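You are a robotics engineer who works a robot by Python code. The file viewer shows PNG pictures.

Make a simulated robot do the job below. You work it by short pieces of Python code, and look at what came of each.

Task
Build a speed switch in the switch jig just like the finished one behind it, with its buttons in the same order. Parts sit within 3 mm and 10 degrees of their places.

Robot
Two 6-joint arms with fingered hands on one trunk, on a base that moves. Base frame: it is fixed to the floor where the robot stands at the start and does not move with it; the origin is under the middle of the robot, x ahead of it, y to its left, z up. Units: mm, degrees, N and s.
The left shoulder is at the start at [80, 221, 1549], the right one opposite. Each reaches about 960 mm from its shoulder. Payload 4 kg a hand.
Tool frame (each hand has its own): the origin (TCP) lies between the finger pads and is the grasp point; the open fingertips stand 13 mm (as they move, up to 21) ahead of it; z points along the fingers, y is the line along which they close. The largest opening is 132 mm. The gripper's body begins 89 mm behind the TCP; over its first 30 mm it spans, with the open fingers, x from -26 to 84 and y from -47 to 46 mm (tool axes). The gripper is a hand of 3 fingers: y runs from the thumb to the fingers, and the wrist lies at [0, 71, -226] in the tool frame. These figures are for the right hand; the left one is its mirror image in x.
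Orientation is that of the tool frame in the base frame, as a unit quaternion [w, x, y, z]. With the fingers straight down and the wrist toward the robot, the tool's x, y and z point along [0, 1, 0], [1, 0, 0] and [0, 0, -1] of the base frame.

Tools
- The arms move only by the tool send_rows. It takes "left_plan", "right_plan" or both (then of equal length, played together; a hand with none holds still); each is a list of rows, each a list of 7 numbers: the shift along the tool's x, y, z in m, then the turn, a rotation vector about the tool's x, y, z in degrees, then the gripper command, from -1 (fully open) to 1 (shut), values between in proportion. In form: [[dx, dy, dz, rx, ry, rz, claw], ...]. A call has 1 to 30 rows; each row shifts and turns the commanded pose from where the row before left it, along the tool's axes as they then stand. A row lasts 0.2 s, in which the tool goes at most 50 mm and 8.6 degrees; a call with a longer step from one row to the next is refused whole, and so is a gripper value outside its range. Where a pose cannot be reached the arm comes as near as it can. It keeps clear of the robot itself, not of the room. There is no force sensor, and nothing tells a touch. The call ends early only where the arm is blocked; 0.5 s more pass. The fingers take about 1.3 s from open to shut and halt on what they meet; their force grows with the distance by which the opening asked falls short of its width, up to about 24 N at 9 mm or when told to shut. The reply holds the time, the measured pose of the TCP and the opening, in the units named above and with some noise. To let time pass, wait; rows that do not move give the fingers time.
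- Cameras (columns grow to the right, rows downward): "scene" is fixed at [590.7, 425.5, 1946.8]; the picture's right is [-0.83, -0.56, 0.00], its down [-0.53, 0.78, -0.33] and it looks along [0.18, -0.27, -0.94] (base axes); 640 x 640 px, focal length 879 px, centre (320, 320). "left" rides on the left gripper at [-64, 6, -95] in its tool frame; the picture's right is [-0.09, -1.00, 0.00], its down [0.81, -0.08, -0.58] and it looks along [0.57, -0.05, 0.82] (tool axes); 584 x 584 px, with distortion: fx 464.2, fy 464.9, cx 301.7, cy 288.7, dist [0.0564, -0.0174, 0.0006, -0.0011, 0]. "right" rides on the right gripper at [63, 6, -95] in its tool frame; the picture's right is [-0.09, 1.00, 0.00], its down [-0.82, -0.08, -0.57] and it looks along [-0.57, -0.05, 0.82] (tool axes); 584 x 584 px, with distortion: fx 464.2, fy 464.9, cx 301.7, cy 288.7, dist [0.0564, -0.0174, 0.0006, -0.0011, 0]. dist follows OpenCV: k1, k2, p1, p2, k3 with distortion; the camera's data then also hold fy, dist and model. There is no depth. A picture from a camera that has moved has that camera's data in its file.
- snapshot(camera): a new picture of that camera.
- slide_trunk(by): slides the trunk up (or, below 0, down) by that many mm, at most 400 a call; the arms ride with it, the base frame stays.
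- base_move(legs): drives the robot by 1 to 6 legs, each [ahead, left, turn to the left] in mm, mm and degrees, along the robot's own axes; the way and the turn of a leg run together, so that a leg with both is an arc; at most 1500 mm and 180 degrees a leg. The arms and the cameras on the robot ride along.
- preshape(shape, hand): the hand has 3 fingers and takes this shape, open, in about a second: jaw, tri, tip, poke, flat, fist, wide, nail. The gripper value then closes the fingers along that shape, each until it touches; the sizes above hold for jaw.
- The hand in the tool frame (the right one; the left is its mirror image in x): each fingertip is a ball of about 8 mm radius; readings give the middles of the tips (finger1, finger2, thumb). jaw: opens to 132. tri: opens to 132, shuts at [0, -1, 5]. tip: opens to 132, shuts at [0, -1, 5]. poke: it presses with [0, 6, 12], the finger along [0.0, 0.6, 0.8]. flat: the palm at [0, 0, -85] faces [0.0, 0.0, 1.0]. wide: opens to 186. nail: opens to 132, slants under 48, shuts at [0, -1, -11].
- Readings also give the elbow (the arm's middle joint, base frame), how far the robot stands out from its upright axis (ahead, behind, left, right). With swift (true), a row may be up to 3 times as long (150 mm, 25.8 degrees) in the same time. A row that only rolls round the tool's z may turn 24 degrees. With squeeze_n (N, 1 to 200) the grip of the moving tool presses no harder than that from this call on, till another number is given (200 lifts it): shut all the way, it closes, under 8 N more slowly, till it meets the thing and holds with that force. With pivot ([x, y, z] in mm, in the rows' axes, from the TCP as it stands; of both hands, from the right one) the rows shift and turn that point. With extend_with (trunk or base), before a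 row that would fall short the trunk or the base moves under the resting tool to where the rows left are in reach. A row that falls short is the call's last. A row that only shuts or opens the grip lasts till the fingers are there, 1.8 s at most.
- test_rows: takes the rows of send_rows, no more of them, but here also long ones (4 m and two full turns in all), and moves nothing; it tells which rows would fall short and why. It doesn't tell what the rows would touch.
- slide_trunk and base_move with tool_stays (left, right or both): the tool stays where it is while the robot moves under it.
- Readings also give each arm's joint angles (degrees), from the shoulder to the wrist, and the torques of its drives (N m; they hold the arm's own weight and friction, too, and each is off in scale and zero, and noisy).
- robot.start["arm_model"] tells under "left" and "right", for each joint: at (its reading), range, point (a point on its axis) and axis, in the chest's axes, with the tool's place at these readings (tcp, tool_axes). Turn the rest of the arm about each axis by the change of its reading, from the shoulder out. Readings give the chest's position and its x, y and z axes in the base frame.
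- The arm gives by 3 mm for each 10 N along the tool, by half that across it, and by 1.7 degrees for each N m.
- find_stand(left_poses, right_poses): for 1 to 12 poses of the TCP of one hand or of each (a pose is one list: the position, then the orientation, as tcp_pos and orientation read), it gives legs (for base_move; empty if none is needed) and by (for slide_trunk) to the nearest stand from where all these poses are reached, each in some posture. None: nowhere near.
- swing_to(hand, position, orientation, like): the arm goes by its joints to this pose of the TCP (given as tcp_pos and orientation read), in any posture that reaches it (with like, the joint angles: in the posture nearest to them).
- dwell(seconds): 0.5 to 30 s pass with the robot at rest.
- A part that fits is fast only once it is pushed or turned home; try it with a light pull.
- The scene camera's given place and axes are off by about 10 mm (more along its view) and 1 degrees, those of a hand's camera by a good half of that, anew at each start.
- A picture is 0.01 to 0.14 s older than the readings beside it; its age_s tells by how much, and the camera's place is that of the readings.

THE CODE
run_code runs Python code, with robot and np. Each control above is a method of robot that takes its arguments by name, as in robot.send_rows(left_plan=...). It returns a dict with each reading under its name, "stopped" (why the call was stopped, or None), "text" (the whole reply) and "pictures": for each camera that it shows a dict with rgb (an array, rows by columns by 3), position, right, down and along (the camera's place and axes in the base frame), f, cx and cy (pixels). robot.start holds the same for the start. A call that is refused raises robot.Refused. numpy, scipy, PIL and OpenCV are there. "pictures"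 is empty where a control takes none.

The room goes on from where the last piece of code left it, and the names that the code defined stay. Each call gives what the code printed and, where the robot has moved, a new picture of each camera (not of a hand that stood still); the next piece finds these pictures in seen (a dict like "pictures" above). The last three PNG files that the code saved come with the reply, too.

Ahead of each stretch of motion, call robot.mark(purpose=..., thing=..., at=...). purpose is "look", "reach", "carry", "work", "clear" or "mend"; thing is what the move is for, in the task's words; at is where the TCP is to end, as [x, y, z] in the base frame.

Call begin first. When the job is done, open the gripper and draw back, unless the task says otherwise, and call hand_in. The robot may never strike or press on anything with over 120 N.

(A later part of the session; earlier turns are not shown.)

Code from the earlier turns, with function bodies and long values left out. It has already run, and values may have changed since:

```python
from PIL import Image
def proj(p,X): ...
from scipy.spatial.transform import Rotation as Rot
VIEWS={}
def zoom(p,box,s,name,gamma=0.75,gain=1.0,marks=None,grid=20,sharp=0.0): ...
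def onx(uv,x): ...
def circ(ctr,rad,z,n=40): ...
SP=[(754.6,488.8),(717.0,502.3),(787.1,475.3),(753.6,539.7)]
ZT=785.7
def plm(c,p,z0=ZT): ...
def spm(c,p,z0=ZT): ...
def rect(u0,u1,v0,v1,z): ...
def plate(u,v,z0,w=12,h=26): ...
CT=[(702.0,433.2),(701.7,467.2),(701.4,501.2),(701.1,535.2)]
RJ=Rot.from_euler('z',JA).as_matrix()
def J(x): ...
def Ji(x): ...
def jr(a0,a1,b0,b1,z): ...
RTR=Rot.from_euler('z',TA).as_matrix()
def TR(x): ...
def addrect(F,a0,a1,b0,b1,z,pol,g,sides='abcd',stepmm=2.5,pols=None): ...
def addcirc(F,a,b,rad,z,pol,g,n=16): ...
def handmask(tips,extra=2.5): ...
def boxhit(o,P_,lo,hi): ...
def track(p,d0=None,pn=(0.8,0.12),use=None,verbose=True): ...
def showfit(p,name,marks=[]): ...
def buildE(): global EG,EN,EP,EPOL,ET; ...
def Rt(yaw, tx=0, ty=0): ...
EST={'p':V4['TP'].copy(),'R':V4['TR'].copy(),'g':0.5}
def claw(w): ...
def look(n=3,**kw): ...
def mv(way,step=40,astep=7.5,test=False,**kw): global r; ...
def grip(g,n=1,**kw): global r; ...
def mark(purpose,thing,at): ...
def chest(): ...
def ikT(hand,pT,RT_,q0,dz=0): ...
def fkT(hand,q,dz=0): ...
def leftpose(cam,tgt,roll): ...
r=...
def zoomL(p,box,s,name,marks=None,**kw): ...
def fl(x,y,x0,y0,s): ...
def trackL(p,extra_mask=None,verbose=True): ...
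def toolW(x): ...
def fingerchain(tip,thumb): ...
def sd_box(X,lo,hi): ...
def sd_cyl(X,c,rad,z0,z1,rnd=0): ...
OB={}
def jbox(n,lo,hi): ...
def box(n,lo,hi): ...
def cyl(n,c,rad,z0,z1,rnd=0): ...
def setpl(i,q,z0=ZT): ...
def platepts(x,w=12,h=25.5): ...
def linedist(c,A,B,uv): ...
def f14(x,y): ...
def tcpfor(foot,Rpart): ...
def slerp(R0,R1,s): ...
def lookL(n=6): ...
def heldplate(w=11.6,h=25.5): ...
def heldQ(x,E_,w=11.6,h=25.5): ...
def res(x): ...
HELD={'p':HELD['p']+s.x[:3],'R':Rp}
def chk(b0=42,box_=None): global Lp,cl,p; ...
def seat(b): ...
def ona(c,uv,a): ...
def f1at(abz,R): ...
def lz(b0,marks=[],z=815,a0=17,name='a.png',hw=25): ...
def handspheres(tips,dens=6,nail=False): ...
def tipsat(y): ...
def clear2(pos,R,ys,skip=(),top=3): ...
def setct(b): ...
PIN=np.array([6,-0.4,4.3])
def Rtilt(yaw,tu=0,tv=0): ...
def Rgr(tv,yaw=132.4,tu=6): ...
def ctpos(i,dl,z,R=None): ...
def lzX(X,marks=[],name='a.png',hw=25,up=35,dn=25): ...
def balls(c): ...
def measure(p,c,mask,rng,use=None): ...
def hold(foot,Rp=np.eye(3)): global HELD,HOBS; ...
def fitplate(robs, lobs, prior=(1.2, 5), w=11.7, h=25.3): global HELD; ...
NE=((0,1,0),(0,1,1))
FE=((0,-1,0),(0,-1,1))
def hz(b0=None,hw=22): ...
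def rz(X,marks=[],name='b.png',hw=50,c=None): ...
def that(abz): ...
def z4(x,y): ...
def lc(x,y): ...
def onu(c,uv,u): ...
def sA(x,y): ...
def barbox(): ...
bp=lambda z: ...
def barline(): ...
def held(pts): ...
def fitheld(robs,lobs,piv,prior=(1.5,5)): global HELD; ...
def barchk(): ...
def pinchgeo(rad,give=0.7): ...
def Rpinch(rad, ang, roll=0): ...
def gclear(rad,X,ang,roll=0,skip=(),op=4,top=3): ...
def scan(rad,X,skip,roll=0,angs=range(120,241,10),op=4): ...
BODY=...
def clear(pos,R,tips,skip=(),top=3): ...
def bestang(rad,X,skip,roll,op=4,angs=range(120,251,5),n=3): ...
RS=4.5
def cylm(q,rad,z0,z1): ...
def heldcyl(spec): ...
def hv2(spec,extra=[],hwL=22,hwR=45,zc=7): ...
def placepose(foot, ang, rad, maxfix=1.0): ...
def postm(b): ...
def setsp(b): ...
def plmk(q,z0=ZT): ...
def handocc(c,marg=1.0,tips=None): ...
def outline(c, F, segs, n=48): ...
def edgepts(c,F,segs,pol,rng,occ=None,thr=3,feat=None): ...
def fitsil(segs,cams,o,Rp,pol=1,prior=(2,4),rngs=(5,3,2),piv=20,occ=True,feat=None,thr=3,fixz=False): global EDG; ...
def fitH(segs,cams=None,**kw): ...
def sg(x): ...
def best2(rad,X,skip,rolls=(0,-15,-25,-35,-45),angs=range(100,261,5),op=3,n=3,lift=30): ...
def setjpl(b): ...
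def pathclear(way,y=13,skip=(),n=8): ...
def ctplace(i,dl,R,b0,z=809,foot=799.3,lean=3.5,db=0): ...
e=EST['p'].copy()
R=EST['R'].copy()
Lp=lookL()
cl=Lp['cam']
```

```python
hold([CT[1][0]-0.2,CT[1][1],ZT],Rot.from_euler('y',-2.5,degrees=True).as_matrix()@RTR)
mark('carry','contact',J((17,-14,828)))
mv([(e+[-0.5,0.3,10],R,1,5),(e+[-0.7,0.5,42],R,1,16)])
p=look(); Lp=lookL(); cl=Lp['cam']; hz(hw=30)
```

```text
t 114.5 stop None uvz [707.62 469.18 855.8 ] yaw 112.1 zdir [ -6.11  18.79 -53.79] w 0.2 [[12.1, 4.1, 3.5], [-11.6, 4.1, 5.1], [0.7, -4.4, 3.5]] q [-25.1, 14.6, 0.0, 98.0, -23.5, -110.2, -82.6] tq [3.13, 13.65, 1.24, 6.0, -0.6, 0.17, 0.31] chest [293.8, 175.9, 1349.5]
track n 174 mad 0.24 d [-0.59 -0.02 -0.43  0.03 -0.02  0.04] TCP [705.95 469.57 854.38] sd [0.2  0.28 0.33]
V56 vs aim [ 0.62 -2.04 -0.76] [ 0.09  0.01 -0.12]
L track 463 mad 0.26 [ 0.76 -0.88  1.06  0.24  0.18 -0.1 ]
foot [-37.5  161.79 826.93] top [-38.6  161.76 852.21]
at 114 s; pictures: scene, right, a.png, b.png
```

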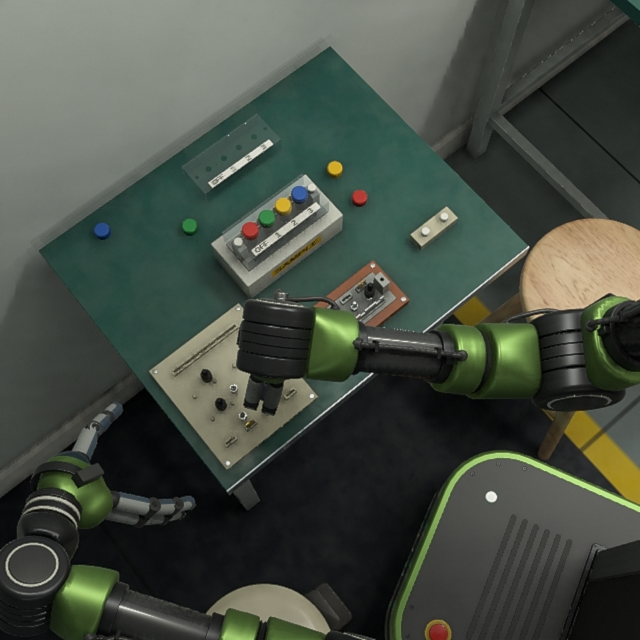

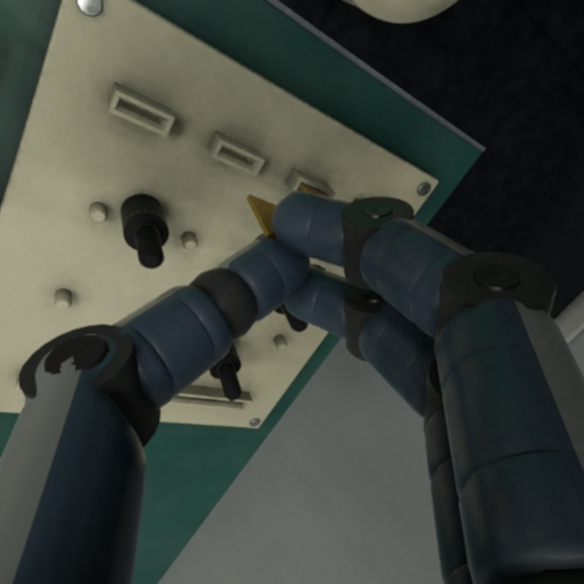

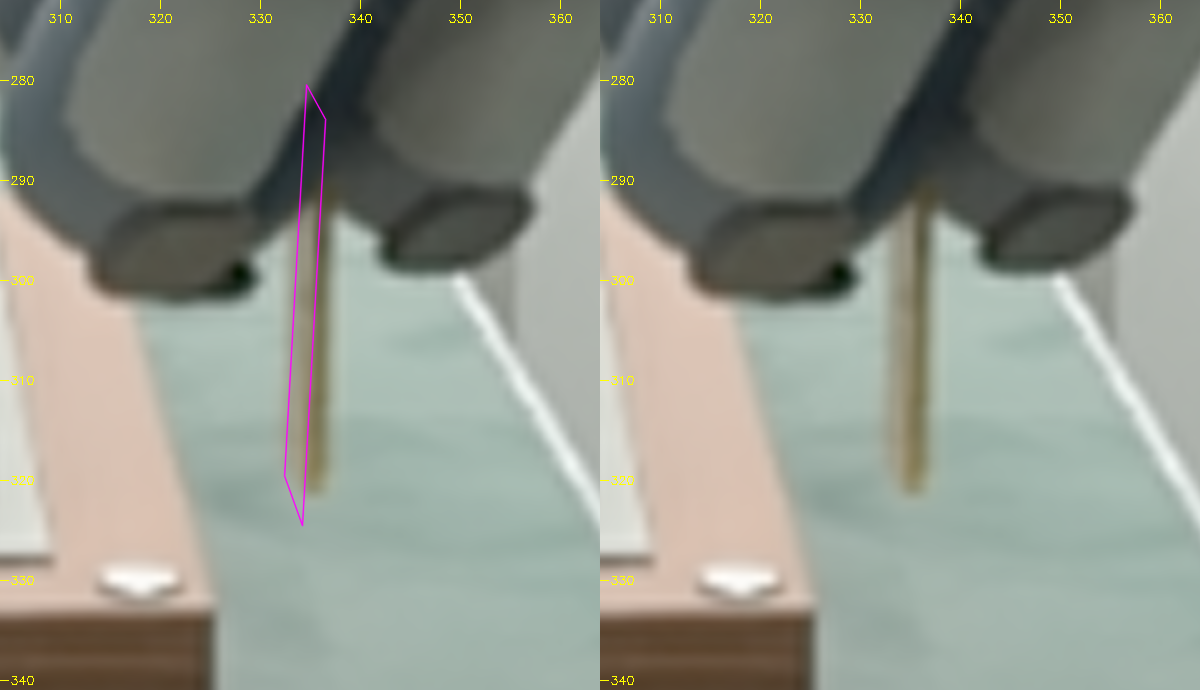

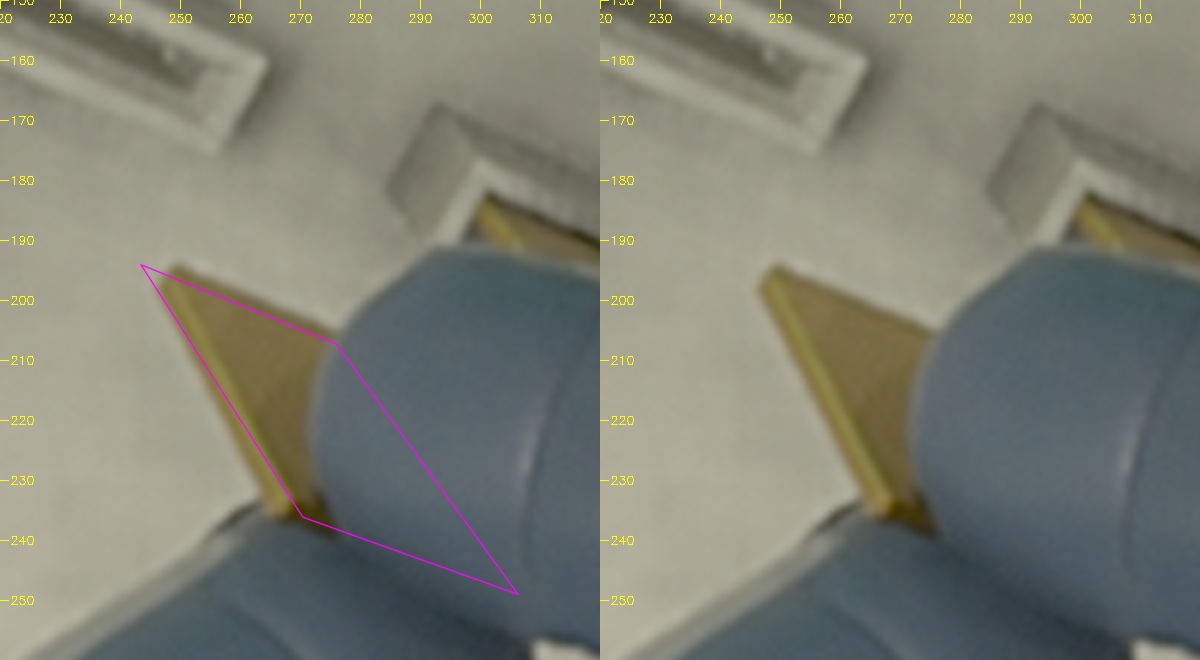

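```python
robs=[('pt',(0,-1,0),(248.0,196.3)),('pt',(0,-1,1),(267,235)),('ln',((-1,-1,0),(-1,1,0)),(275,205.0)),('ln',((0,-1,1),(0,1,1)),(275,237.7))]
lobs=[(Lp,'ln',NE,(336.4,294)),(Lp,'pt',(0,1,0),(335.5,321.3)),(Lp,'ln',FE,(333.7,297)),(Lp,'ln',FE,(333.1,318))]
fitplate(robs,lobs,h=25); hz(hw=30)
Rh=EST['R']@HELD['R']; print('plate euler',Rot.from_matrix(RJ.T@Rh).as_euler('xyz',degrees=True),'pinch in plate',(PIN-HELD['p'])@HELD['R'])
for lean,yw,db,fz in [(3,0,0,799.5),(3,-3,0.5,800),(2,-3,0.5,800.5),(3,-3,0.5,801)]:
    Rc=RJ@Rot.from_euler('xyz',[0,lean,yw],degrees=True).as_matrix(); pos,R=tcpfor(J((17,-14+db,fz)),Rc)
    print(lean,yw,db,fz,clear(pos,R,r['right_fingertips']),clear(pos,R,tipsat(9)),ikT('right',pos+[0,0,45],R,r['right_joint angles']))
```

```text
fit [ 0.74 -0.01 -1.64  5.71 -0.01  1.48] [ 0.  -0.2  0.  -0.  -0.3 -0.4 -0.5  0.2 -0.6 -0.5  0.1  0.6 -0.  -1.4  1.1 -0.   0.3]
foot [-37.94 162.9  828.49] top [-39.01 160.36 853.64]
plate euler [ 5.72 -2.57  1.36] pinch in plate [ 0.91  2.42 20.89]
3 0 0 799.5 [(1.4, 'post-14'), (3.4, 'jsp-14'), (5.6, 'slot-14')] [(0.5, 'post-14'), (2.5, 'jsp-14'), (4.5, 'slot-14')] (array([  -3.57,   10.45,    0.  ,  105.91,  -24.63, -113.53, -106.08]), np.float64(2.209892020306383e-13))
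3 -3 0.5 800 [(1.8, 'post-14'), (3.8, 'jsp-14'), (6.1, 'slot-14')] [(1.4, 'post-14'), (3.5, 'jsp-14'), (4.9, 'slot-14')] (array([  -3.52,   10.51,    0.  ,  105.92,  -24.88, -114.7 , -103.48]), np.float64(3.3656391957698207e-13))
2 -3 0.5 800.5 [(1.5, 'post-14'), (3.9, 'jsp-14'), (6.7, 'slot-14')] [(1.2, 'post-14'), (3.7, 'jsp-14'), (5.3, 'slot-14')] (array([  -3.85,   10.  ,    0.  ,  106.72,  -25.38, -114.22, -103.17]), np.float64(3.851901672797424e-11))
3 -3 0.5 801 [(2.1, 'post-14'), (4.6, 'jsp-14'), (7.1, 'slot-14')] [(1.7, 'post-14'), (4.3, 'jsp-14'), (5.8, 'slot-14')] (array([  -3.52,   10.56,    0.  ,  106.02,  -24.91, -114.84, -103.55]), np.float64(3.4601218622024255e-13))
at 114 s; pictures: a.png, b.png
```

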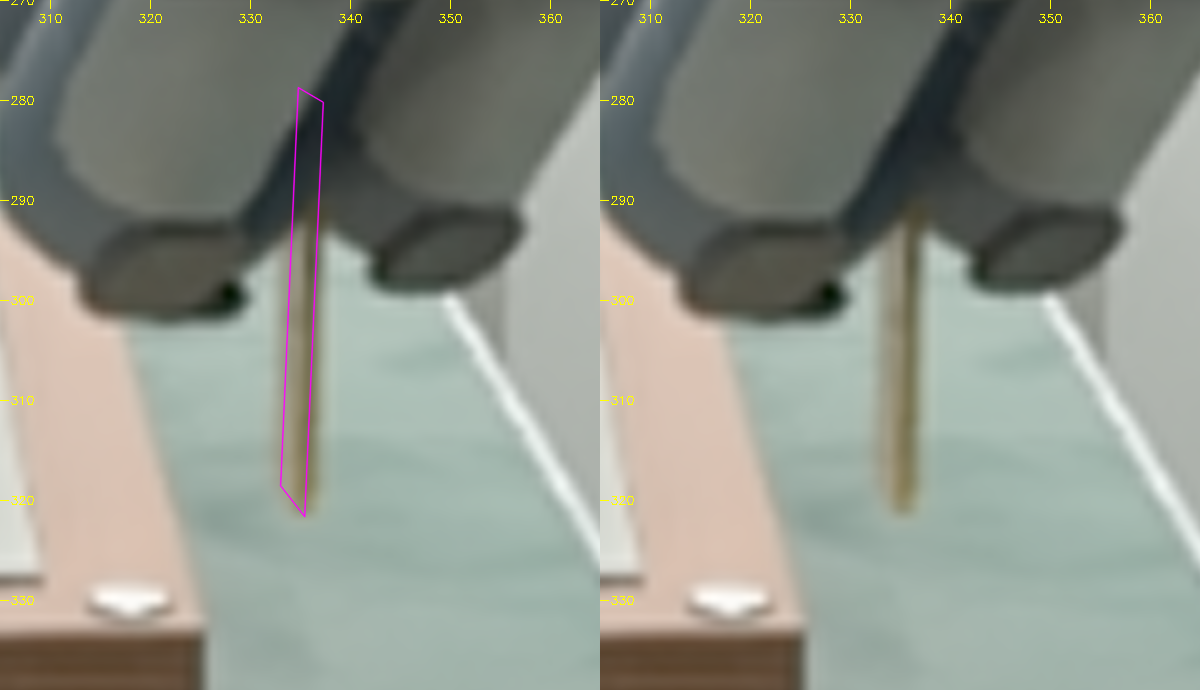

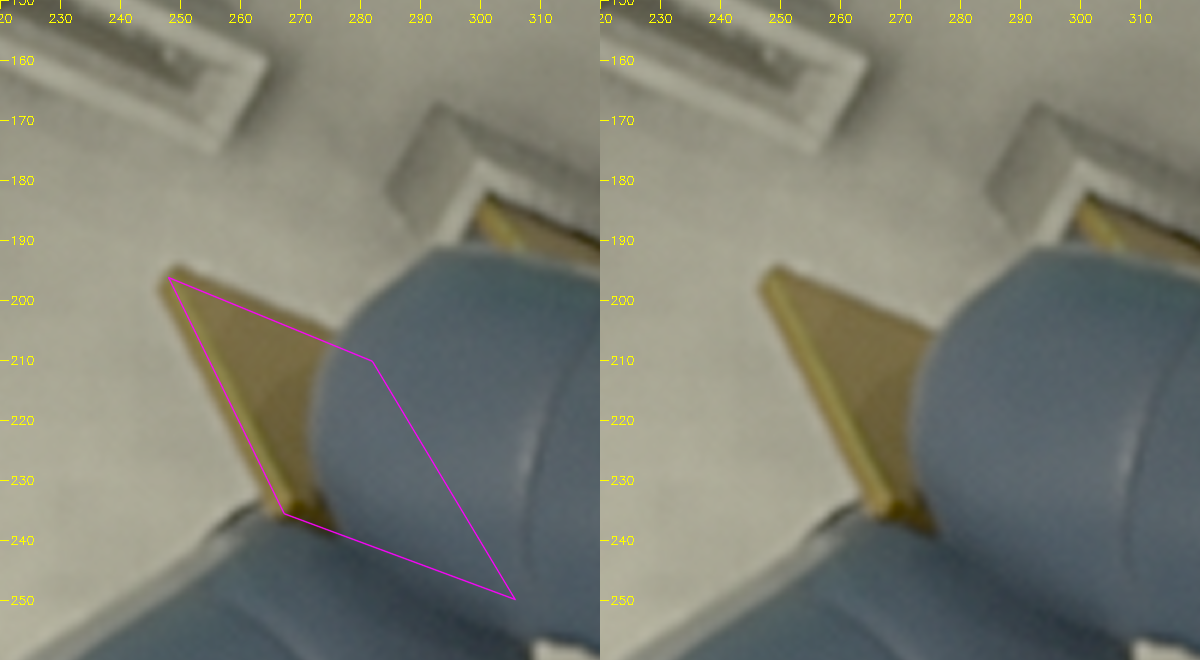

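```python
Rc=RJ@Rot.from_euler('xyz',[1.0,2.0,0],degrees=True).as_matrix()
pos,R=tcpfor(J((17,-14,811)),Rc)
way=[((714,440,862),slerp(EST['R'],R,0.15),1),((pos[0],pos[1]+26,860),R,1),((pos[0],pos[1]+3,851),R,1,25),((pos[0],pos[1],844),R,1,10),(pos,R,1,5)]
print(pos,pathclear(way,y=5)); 
p0,R0=EST['p'],EST['R']
for w in way: print(ikT('right',w[0],w[1],r['right_joint angles']), np.array(w[0])+w[1]@HELD['p'])
```

```text
[764.28 295.07 836.1 ] [(31.8, 'pls0'), (17.7, 'pillarL'), (16.4, 'post-14'), (9.7, 'post-14'), (4.1, 'post-14')]
(array([ -21.88,   13.37,    0.  ,  100.46,  -23.42, -111.35,  -86.14]), np.float64(4.389695718133641e-13)) [708.7  436.95 836.21]
(array([  -6.3 ,   11.02,    0.  ,  103.51,  -23.95, -111.7 , -102.03]), np.float64(1.6548399102173476e-13)) [757.2  316.32 834.9 ]
(array([  -3.68,    8.87,    0.  ,  104.75,  -23.58, -109.91, -103.98]), np.float64(9.359808746458778e-13)) [757.2  293.32 825.9 ]
(array([  -3.33,    8.35,    0.  ,  104.2 ,  -23.4 , -108.81, -103.85]), np.float64(1.0145013381401767e-12)) [757.2  290.32 818.9 ]
(array([  -3.33,    8.03,    0.  ,  103.25,  -23.23, -107.63, -103.32]), np.float64(2.607664649535449e-12)) [757.2  290.32 811.  ]
at 114 s; pictures: none, as the robot has not moved
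```

```python
mv(way)
p=look(); Lp=lookL(); cl=Lp['cam']
def hz(b0=None,hw=22):
    H=heldplate(11.7,25); Hj=Ji(H); print('foot',(Hj[0]+Hj[1])/2,'top',(Hj[2]+Hj[3])/2)
    mk=[H]+([jr(15,19,b0-7.5,b0+7.5,804.7)] if b0 is not None else [])
    lzX(H[:4].mean(0),mk,hw=hw,up=hw,dn=int(hw*1.3))
    a=zoom(p,(220,150,320,260),6,None,sharp=1,gamma=0.6,marks=[proj(p['cam'],m) for m in mk],grid=10); b=zoom(p,(220,150,320,260),6,None,sharp=1,gamma=0.6,grid=10); Image.fromarray(np.hstack([a,b])).save('b.png')
hz(-14)
```

```text
t 116.6 stop None uvz [767.07 298.   837.9 ] yaw 109.0 zdir [ -9.96  14.29 -54.59] w 0.2 [[12.1, 4.1, 3.5], [-11.6, 4.1, 5.1], [0.7, -4.4, 3.5]] q [-3.5, 8.0, 0.0, 104.3, -23.5, -108.1, -103.6] tq [3.36, 11.74, 1.05, 5.57, -0.43, 0.35, 0.26] chest [293.9, 175.2, 1349.5]
track n 340 mad 0.43 d [ 1.5  -0.66  0.92 -0.15  0.22  0.05] TCP [766.88 298.19 838.91] sd [0.16 0.14 0.15]
V57 vs aim [2.61 3.12 2.81] [-0.27 -0.07  0.2 ]
L track 516 mad 0.24 [ 0.78 -0.73  0.86  0.25  0.15 -0.1 ]
foot [ 19.67 -11.04 813.82] top [ 20.52 -11.36 838.81]
at 117 s; pictures: scene, right, a.png, b.png
```

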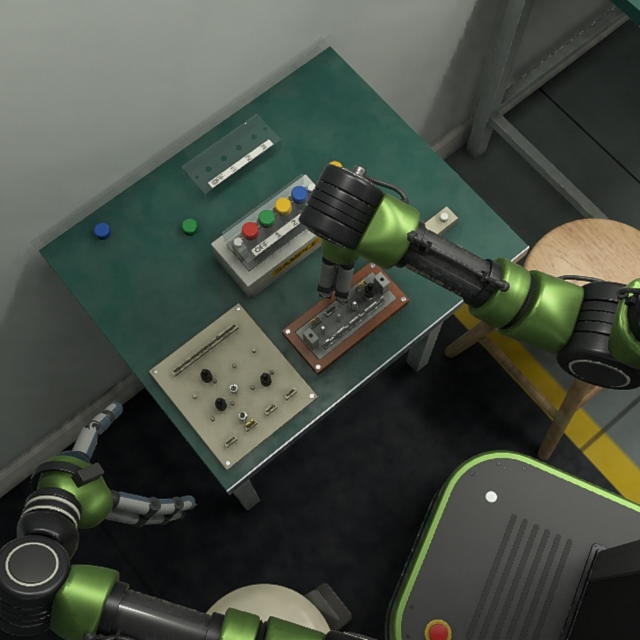

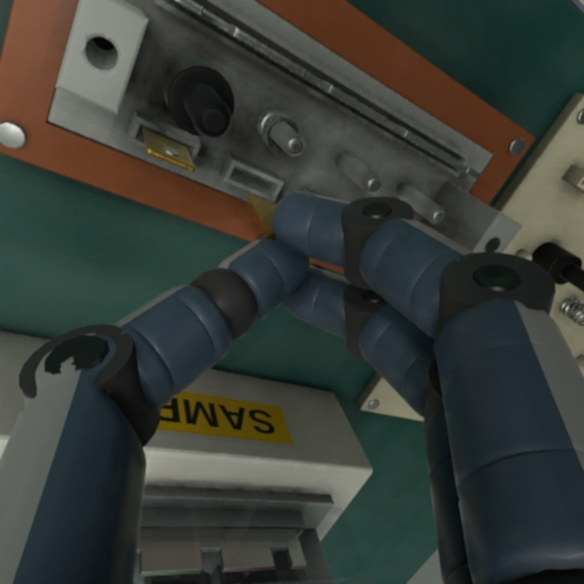

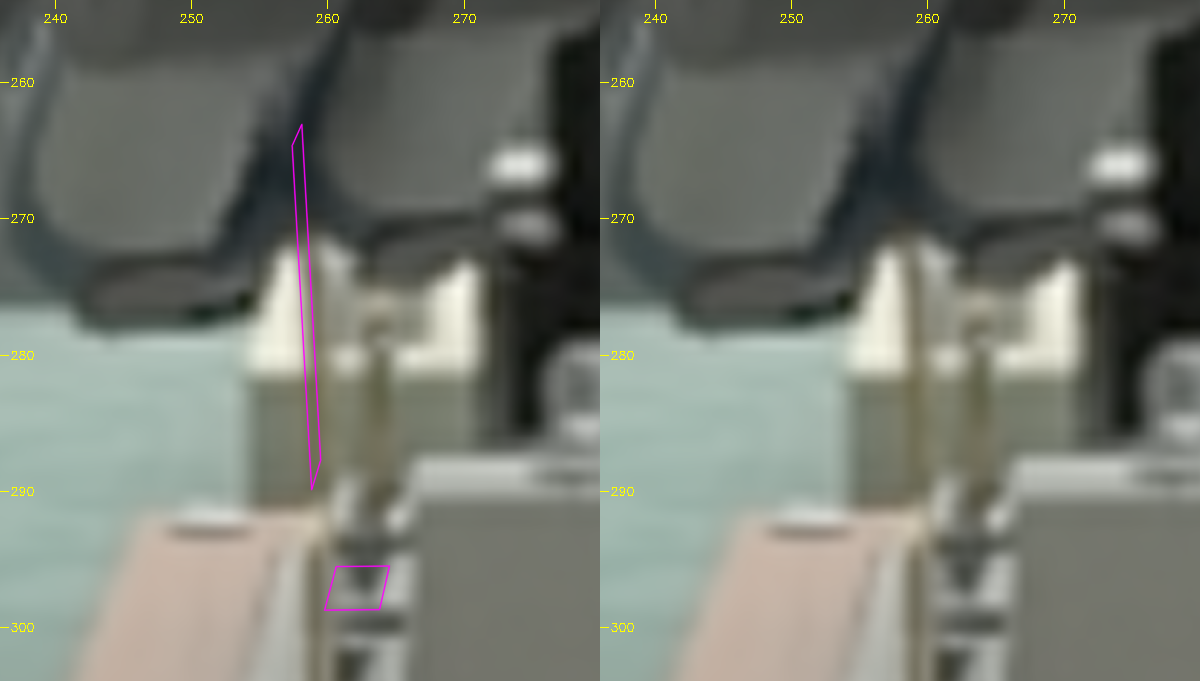

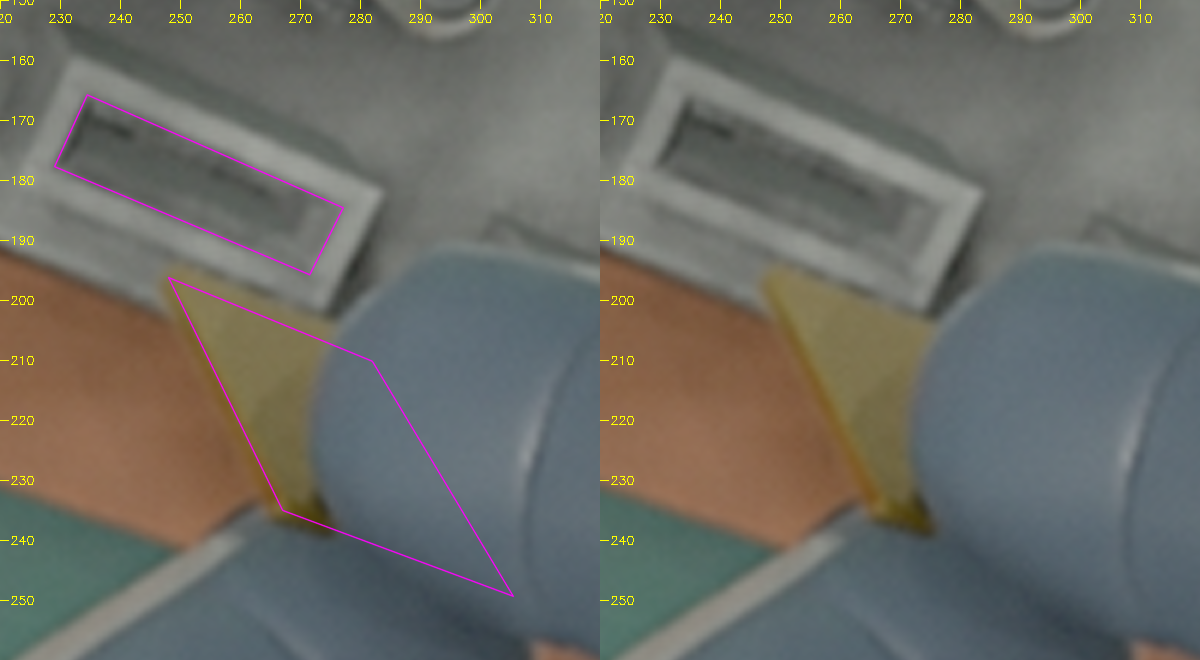

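```python
def footnow(): return held([0,0,0])
d=J((17,-14,807.3))-footnow()
mv([(EST['p']+d*[1,1,.5],EST['R'],1),(EST['p']+d,EST['R'],1)])
p=look(); Lp=lookL(); cl=Lp['cam']; hz(-14)
```

```text
t 117.4 stop None uvz [763.83 294.13 832.3 ] yaw 109.0 zdir [ -9.96  14.29 -54.59] w 0.2 [[12.1, 4.1, 3.5], [-11.6, 4.1, 5.1], [0.7, -4.4, 3.5]] q [-3.3, 7.1, 0.0, 104.2, -23.3, -107.1, -103.4] tq [3.08, 11.02, 1.53, 5.04, -0.43, 0.4, 0.34] chest [293.8, 175.3, 1349.5]
track n 356 mad 0.42 d [ 1.68 -0.1   0.9  -0.12  0.15  0.02] TCP [764.31 294.65 832.27] sd [0.14 0.13 0.14]
V58 vs aim [ 0.08 -0.56 -0.12] [ 0.05 -0.05  0.  ]
L track 522 mad 0.25 [ 0.72 -0.83  1.18  0.25  0.16 -0.12]
foot [ 17.1  -14.54 807.17] top [ 17.93 -14.88 832.16]
at 117 s; pictures: scene, right, a.png, b.png
```

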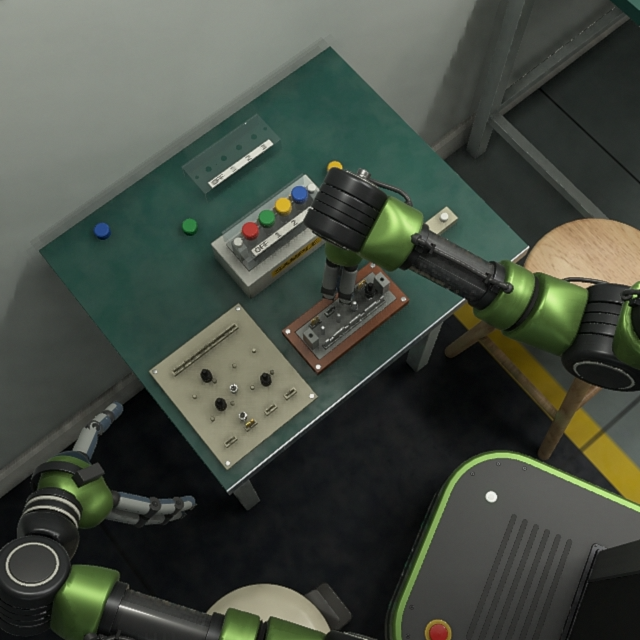

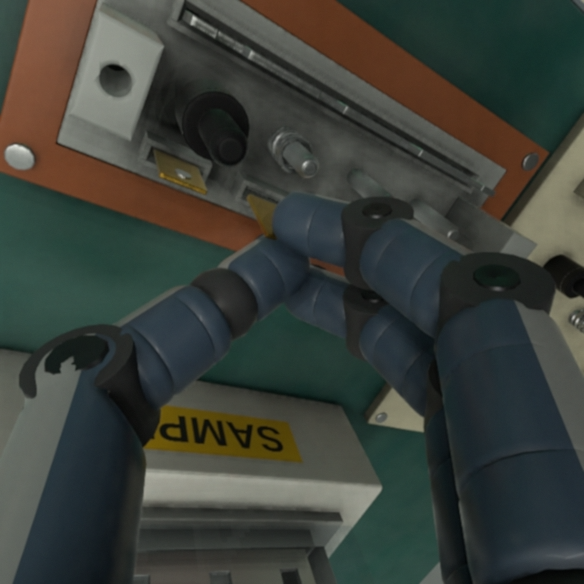

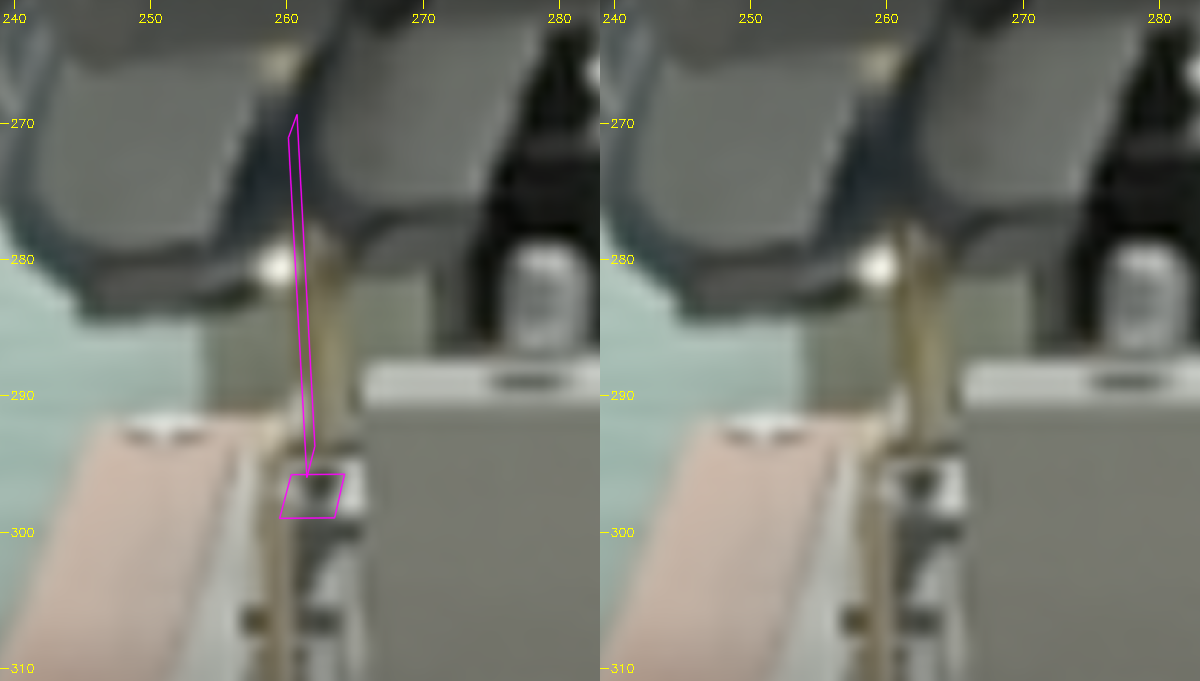

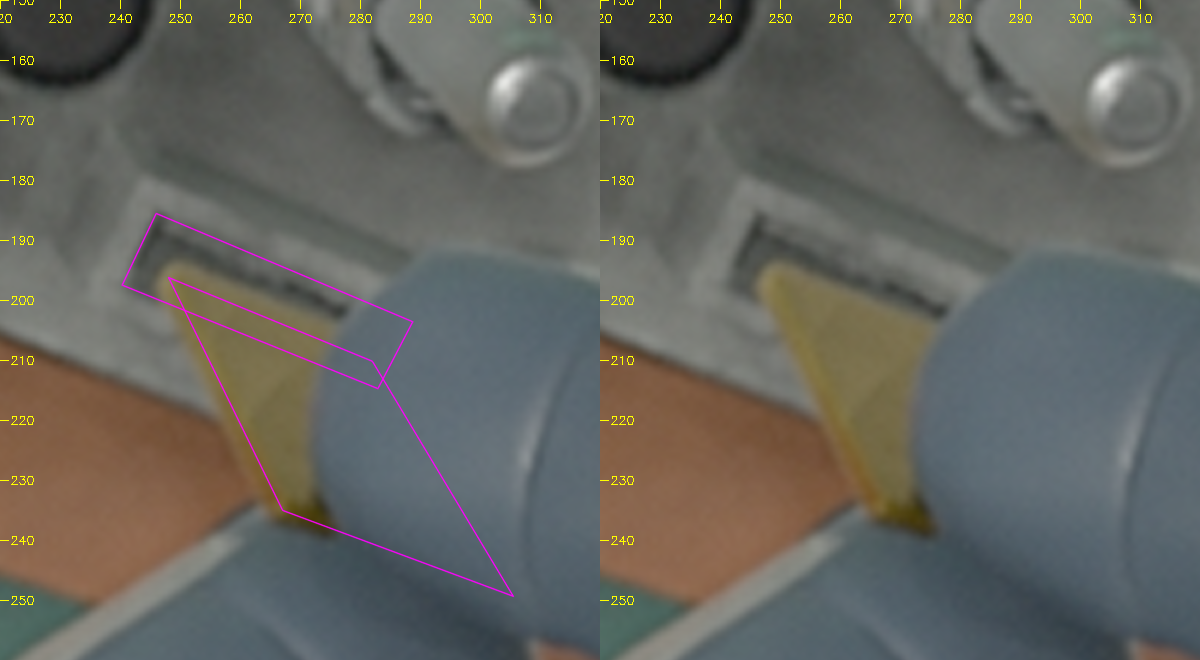

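```python
d=J((16.9,-13.9,799.3))-footnow(); e=EST['p'].copy(); R=EST['R'].copy()
mv([(e+d*[1,1,.3],R,1),(e+d,R,1,2)])
p=look(); Lp=lookL(); cl=Lp['cam']; hz(-14); print(clear(EST['p'],EST['R'],r['right_fingertips']),clear(EST['p'],EST['R'],tipsat(10)))
```

```text
t 118.8 stop None uvz [763.21 296.24 824.6 ] yaw 109.0 zdir [ -9.96  14.29 -54.59] w 0.2 [[12.1, 4.1, 3.5], [-11.6, 4.1, 5.1], [0.7, -4.4, 3.5]] q [-3.4, 6.8, 0.0, 103.1, -23.2, -105.9, -102.7] tq [3.98, 10.04, 1.14, 6.08, -0.39, 0.25, 0.28] chest [293.8, 175.3, 1349.5]
track n 325 mad 0.47 d [ 1.18  1.09  0.78 -0.09  0.21  0.08] TCP [763.85 295.68 823.46] sd [0.13 0.11 0.13]
V59 vs aim [-0.26  0.39 -0.94] [0.01 0.01 0.  ]
L track 485 mad 0.26 [ 0.79 -0.65  0.73  0.19  0.17 -0.1 ]
foot [ 16.64 -13.5  798.36] top [ 17.47 -13.84 823.35]
[(0.3, 'post-14'), (2.1, 'jsp-14'), (4.6, 'slot-14')] [(-0.1, 'post-14'), (1.9, 'jsp-14'), (3.6, 'slot-14')]
at 119 s; pictures: scene, right, a.png, b.png
```

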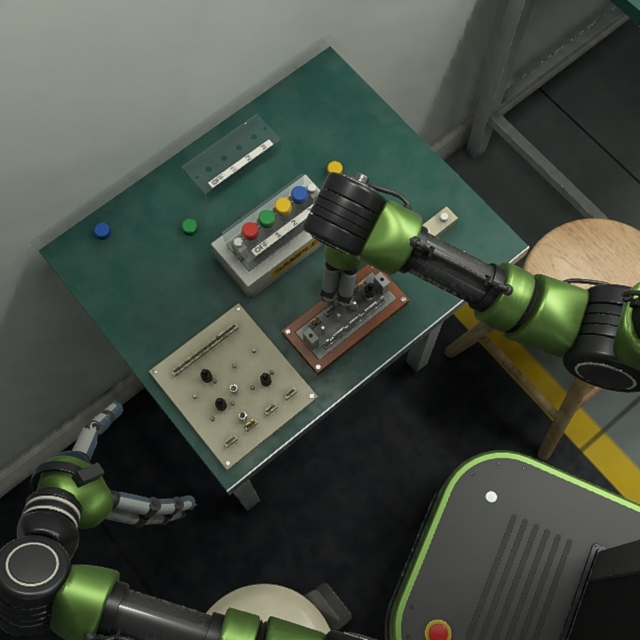

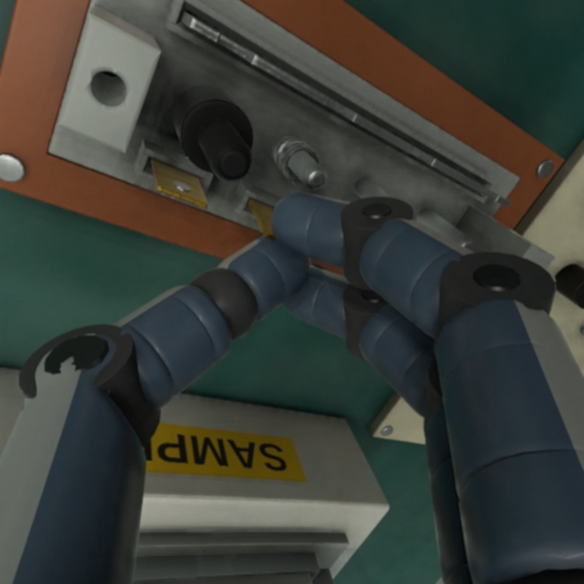

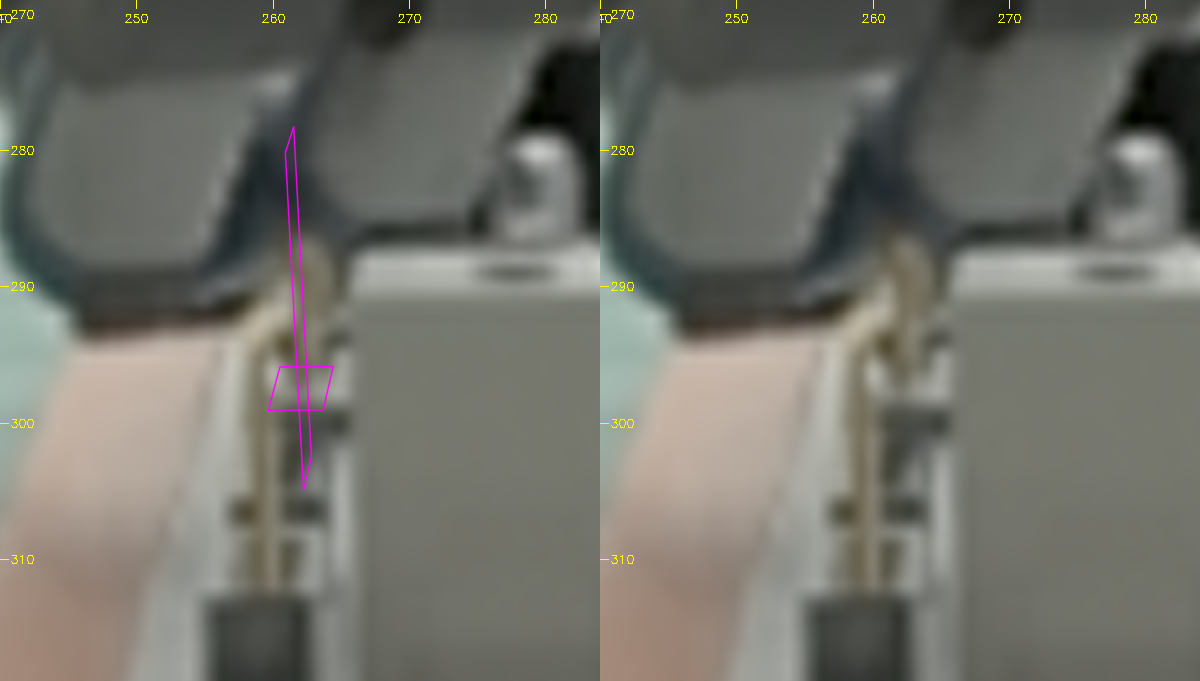

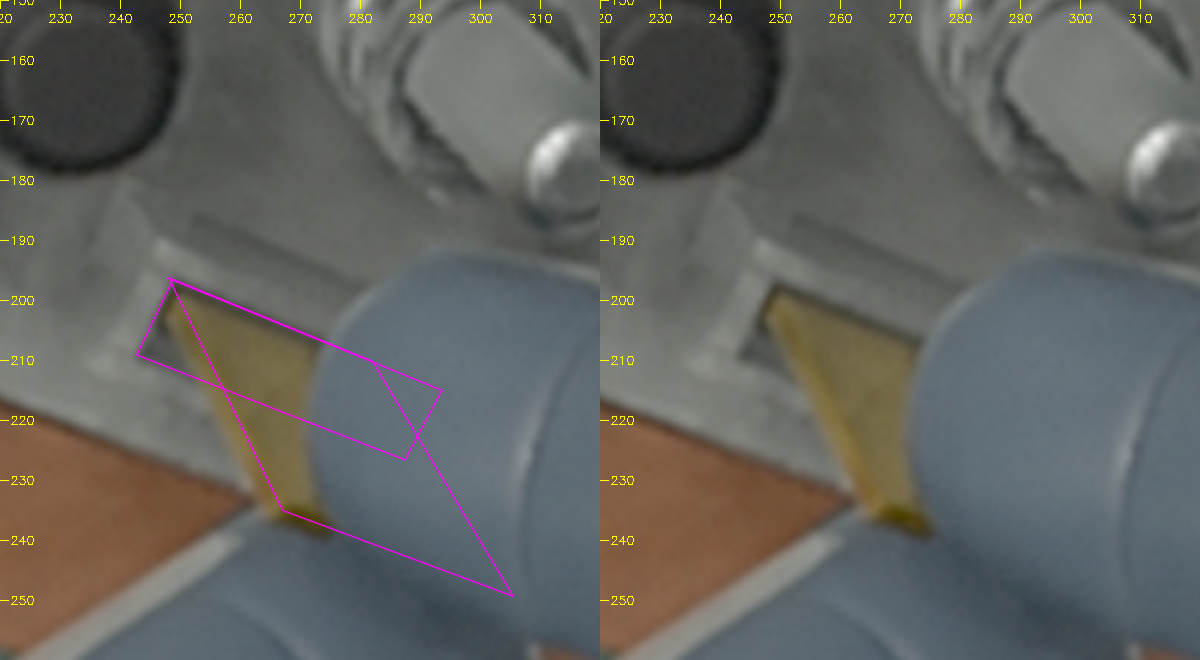

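```python
e=EST['p'].copy(); R=EST['R'].copy()
mark('clear','contact',e+[0,0,30])
mv([(e,R,claw(4)),(e,R,claw(4)),(e+[0.2,0,2],R,claw(4)),(e+[0.2,0,11],R,claw(4)),(e+[0.2,0,30],R,claw(8),10)])
p=look(); Lp=lookL(); cl=Lp['cam']
mk=[seat(42),seat(-42),seat(-14)]
lz(-14,mk); rz(J((17,-25,812)),mk,hw=70)
```

```text
t 121.1 stop None uvz [763.74 294.1  853.9 ] yaw 109.0 zdir [ -9.96  14.29 -54.59] w 7.7 [[12.1, 12.1, 4.8], [-11.9, 12.7, 5.1], [0.2, -12.3, 3.9]] q [-3.3, 8.0, 0.0, 106.8, -23.8, -110.3, -104.9] tq [4.84, 12.41, 1.93, 5.5, -0.48, 0.14, 0.15] chest [293.8, 175.3, 1349.5]
track n 432 mad 0.38 d [ 1.26  0.77  0.33 -0.09  0.2   0.1 ] TCP [763.92 294.76 852.67] sd [0.17 0.16 0.16]
V60 vs aim [-0.13 -0.93 -0.79] [-0.02  0.02  0.04]
L track 518 mad 0.24 [ 0.87 -0.67  1.02  0.25  0.2  -0.12]
at 121 s; pictures: scene, right, a.png, b.png
```

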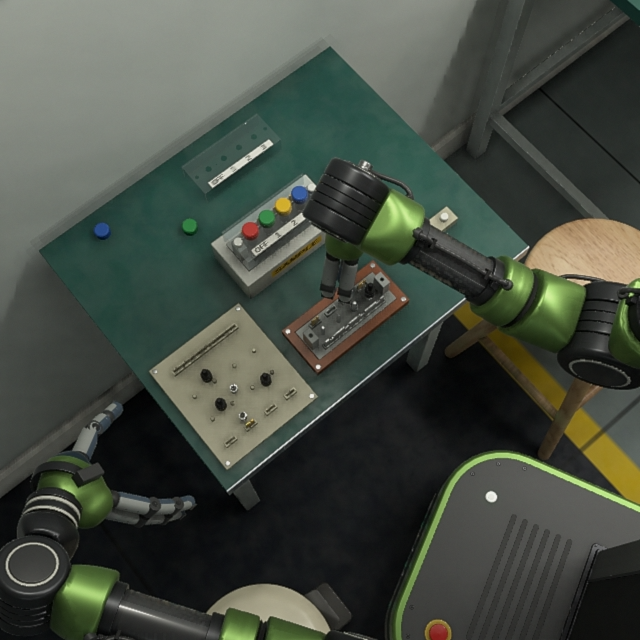

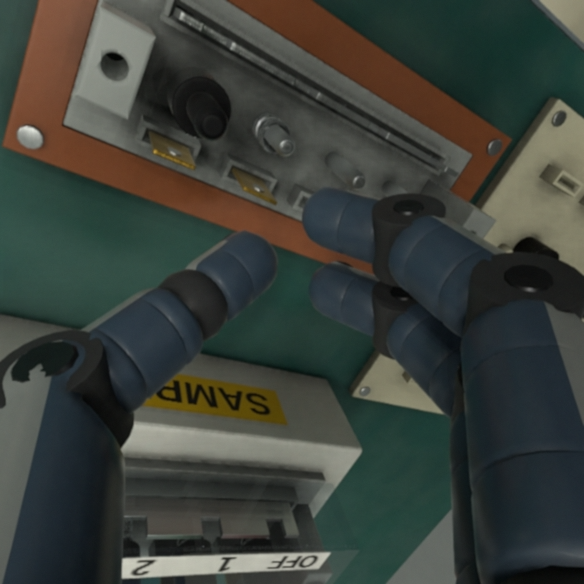

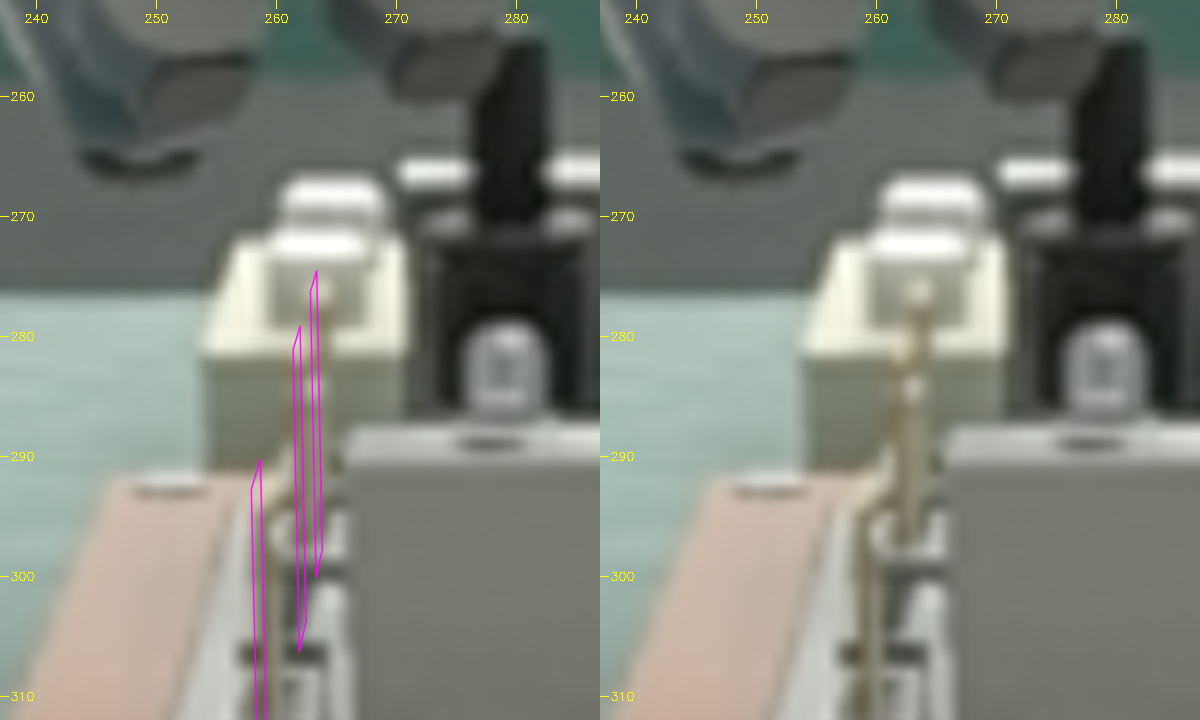

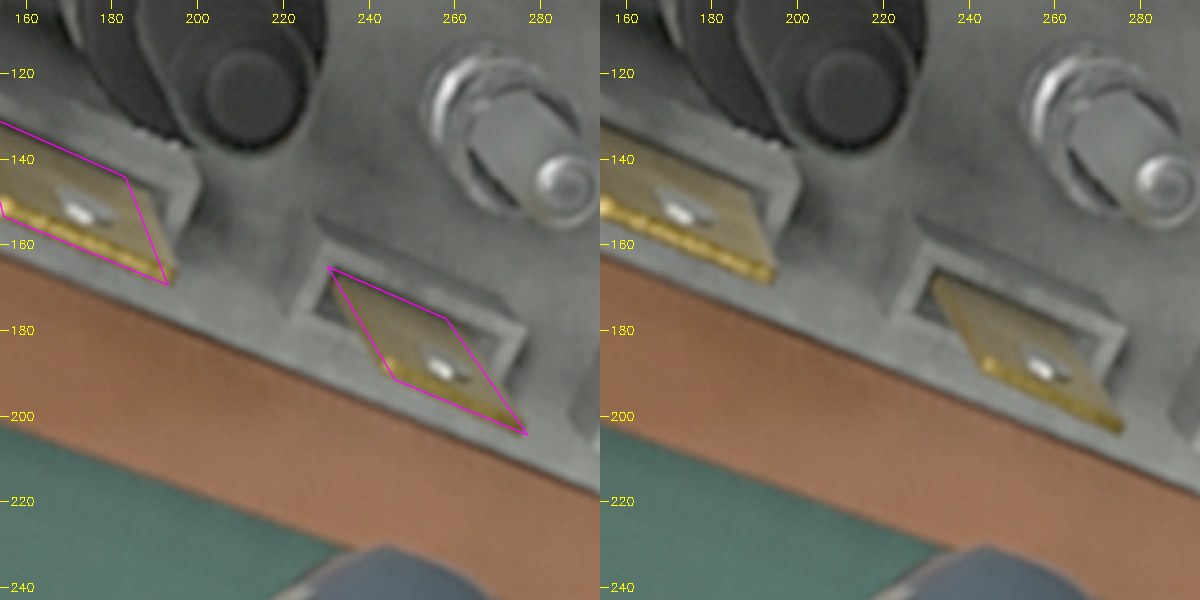

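```python
setct(-14)
for roll in (-36,-40,-44):
    for ang in (102,106,110,114):
        c_,pos,R=gclear(RS,[*SP[1],797.8],ang,roll,('sp1','tray'),3.0); q,e=ikT('right',pos+[0,0,55],R,r['right_joint angles'])
        path=min(gclear(RS,[*SP[1],797.8+dz],ang,roll,('sp1','tray'),3.0)[0][0] for dz in (4,8,14,20,26))
        print(roll,ang,c_,path,q.round(0)[4:],round(e,1),(BODY@R.T+pos)[:,2].min().round())
for ang in range(100,235,10): print(ang,gclear(RS,J((0,14,830)),ang,-42,('post14',),3.3)[0],gclear(RS,J((0,42,831)),ang,-42,('post42',),3)[0])
```

```text
-36 102 [(2.6, 'tslot1'), (2.9, 'tslot2'), (3.2, 'pls2')] (3.2, 'pls2') [ -33. -115.  -11.] 24.7 834.0
-36 106 [(2.2, 'tslot2'), (2.9, 'pls2'), (3.5, 'tslot1')] (2.9, 'pls2') [ -34. -115.  -15.] 16.5 834.0
-36 110 [(1.4, 'tslot2'), (3.3, 'pls2'), (4.0, 'plb2')] (3.3, 'pls2') [ -34. -115.  -19.] 7.9 834.0
-36 114 [(0.7, 'tslot2'), (3.5, 'ct2'), (3.6, 'pls2')] (3.1, 'tslot2') [ -35. -115.  -24.] 0.0 834.0
-40 102 [(1.7, 'tslot1'), (2.9, 'tslot2'), (3.9, 'pls2')] (3.9, 'pls2') [ -35. -115.   -8.] 14.6 826.0
-40 106 [(2.2, 'tslot2'), (2.6, 'tslot1'), (3.8, 'pls2')] (3.8, 'pls2') [ -36. -115.  -13.] 5.8 826.0
-40 110 [(1.4, 'tslot2'), (3.6, 'tslot1'), (4.1, 'pls2')] (3.7, 'tslot2') [ -37. -114.  -17.] 0.0 826.0
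-40 114 [(0.7, 'tslot2'), (3.4, 'ct2'), (4.2, 'pls2')] (3.1, 'tslot2') [ -37. -112.  -21.] 0.0 826.0
-44 102 [(0.8, 'tslot1'), (2.9, 'tslot2'), (4.8, 'pls2')] (4.4, 'tslot1') [ -38. -115.   -6.] 4.5 818.0
-44 106 [(1.6, 'tslot1'), (2.2, 'tslot2'), (4.7, 'pls2')] (4.3, 'tslot2') [ -38. -114.  -10.] 0.0 818.0
-44 110 [(1.4, 'tslot2'), (2.6, 'tslot1'), (4.2, 'ct2')] (3.7, 'tslot2') [ -39. -112.  -14.] 0.0 818.0
-44 114 [(0.7, 'tslot2'), (3.3, 'ct2'), (3.7, 'tslot1')] (3.1, 'tslot2') [ -39. -109.  -18.] 0.0 818.0
100 [(3.6, 'post-14'), (5.5, 'post42'), (8.3, 'jct-14')] [(-4.5, 'pillarL'), (4.6, 'post14'), (8.1, 'jct42')]
110 [(2.8, 'post-14'), (6.2, 'jpls-42'), (6.2, 'post42')] [(-4.4, 'pillarL'), (3.9, 'post14'), (5.7, 'jct42')]
120 [(-2.6, 'jpls-42'), (2.9, 'post-14'), (6.1, 'jct-14')] [(-4.1, 'pillarL'), (3.9, 'jct42'), (4.0, 'post14')]
130 [(-9.3, 'jpls-42'), (4.2, 'post-14'), (4.8, 'jct-14')] [(-3.3, 'pillarL'), (2.7, 'jct42'), (5.2, 'post14')]
140 [(-5.4, 'jpls-42'), (3.5, 'jct-14'), (6.5, 'post-14')] [(-2.1, 'pillarL'), (1.3, 'jct42'), (7.3, 'post14')]
150 [(2.9, 'jct-14'), (3.2, 'jpls-42'), (5.5, 'jbar')] [(-0.2, 'pillarL'), (0.6, 'jct42'), (6.4, 'jbar')]
160 [(3.5, 'jct-14'), (4.5, 'jbar'), (12.5, 'jpls-42')] [(-0.1, 'jct42'), (1.3, 'pillarL'), (5.4, 'jbar')]
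170 [(4.1, 'jbar'), (5.0, 'jct-14'), (12.5, 'jct42')] [(-0.4, 'jct42'), (2.7, 'pillarL'), (5.0, 'jbar')]
180 [(3.8, 'jbar'), (7.7, 'jct-14'), (12.9, 'jct42')] [(-0.7, 'jct42'), (2.6, 'pillarL'), (4.6, 'jbar')]
190 [(3.7, 'jbar'), (10.9, 'jct42'), (11.0, 'jct-14')] [(-0.8, 'jct42'), (2.6, 'pillarL'), (4.5, 'jbar')]
200 [(3.7, 'jbar'), (8.9, 'jct42'), (12.2, 'post42')] [(-0.4, 'jct42'), (1.2, 'pillarL'), (4.5, 'jbar')]
210 [(4.1, 'jbar'), (8.1, 'jct42'), (12.4, 'post42')] [(-0.3, 'pillarL'), (-0.1, 'jct42'), (4.9, 'jbar')]
220 [(4.2, 'jbar'), (6.1, 'jct42'), (10.8, 'post42')] [(-2.3, 'pillarL'), (0.6, 'jct42'), (5.1, 'jbar')]
230 [(4.7, 'jbar'), (6.0, 'jct42'), (8.6, 'post42')] [(-3.4, 'pillarL'), (1.9, 'jct42'), (5.6, 'jbar')]
at 121 s; pictures: none, as the robot has not moved
```

```python
g=claw(9.5)
_,pg,Rs=gclear(RS,[*SP[1],797.8],109,-42,('sp1',))
hov=pg+[0,0,21]
mid=EST['p']+(hov-EST['p'])*0.8; mid[2]=858
way=[(EST['p']+(mid-EST['p'])*0.3+[0,0,4],slerp(EST['R'],Rs,0.3),g),(mid,slerp(EST['R'],Rs,0.85),g),(hov+[0,0,16],Rs,g),(hov,Rs,g,12)]
print(pathclear(way),[ikT('right',w[0],w[1],r['right_joint angles'])[0][5].round() for w in way]); mv(way,test=True)
```

```text
[(14.7, 'jct-14'), (11.5, 'pillarL'), (20.2, 'ct2'), (8.6, 'ct2')] [np.float64(-110.0), np.float64(-112.0), np.float64(-111.0), np.float64(-109.0)]
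12 every row is in reach
right fingertips at the last pose, as now bent (base frame): [[829.0, 294.0, 821.0], [846.0, 282.0, 835.0], [829.0, 266.0, 819.0]]
at 121 s; pictures: scene
```

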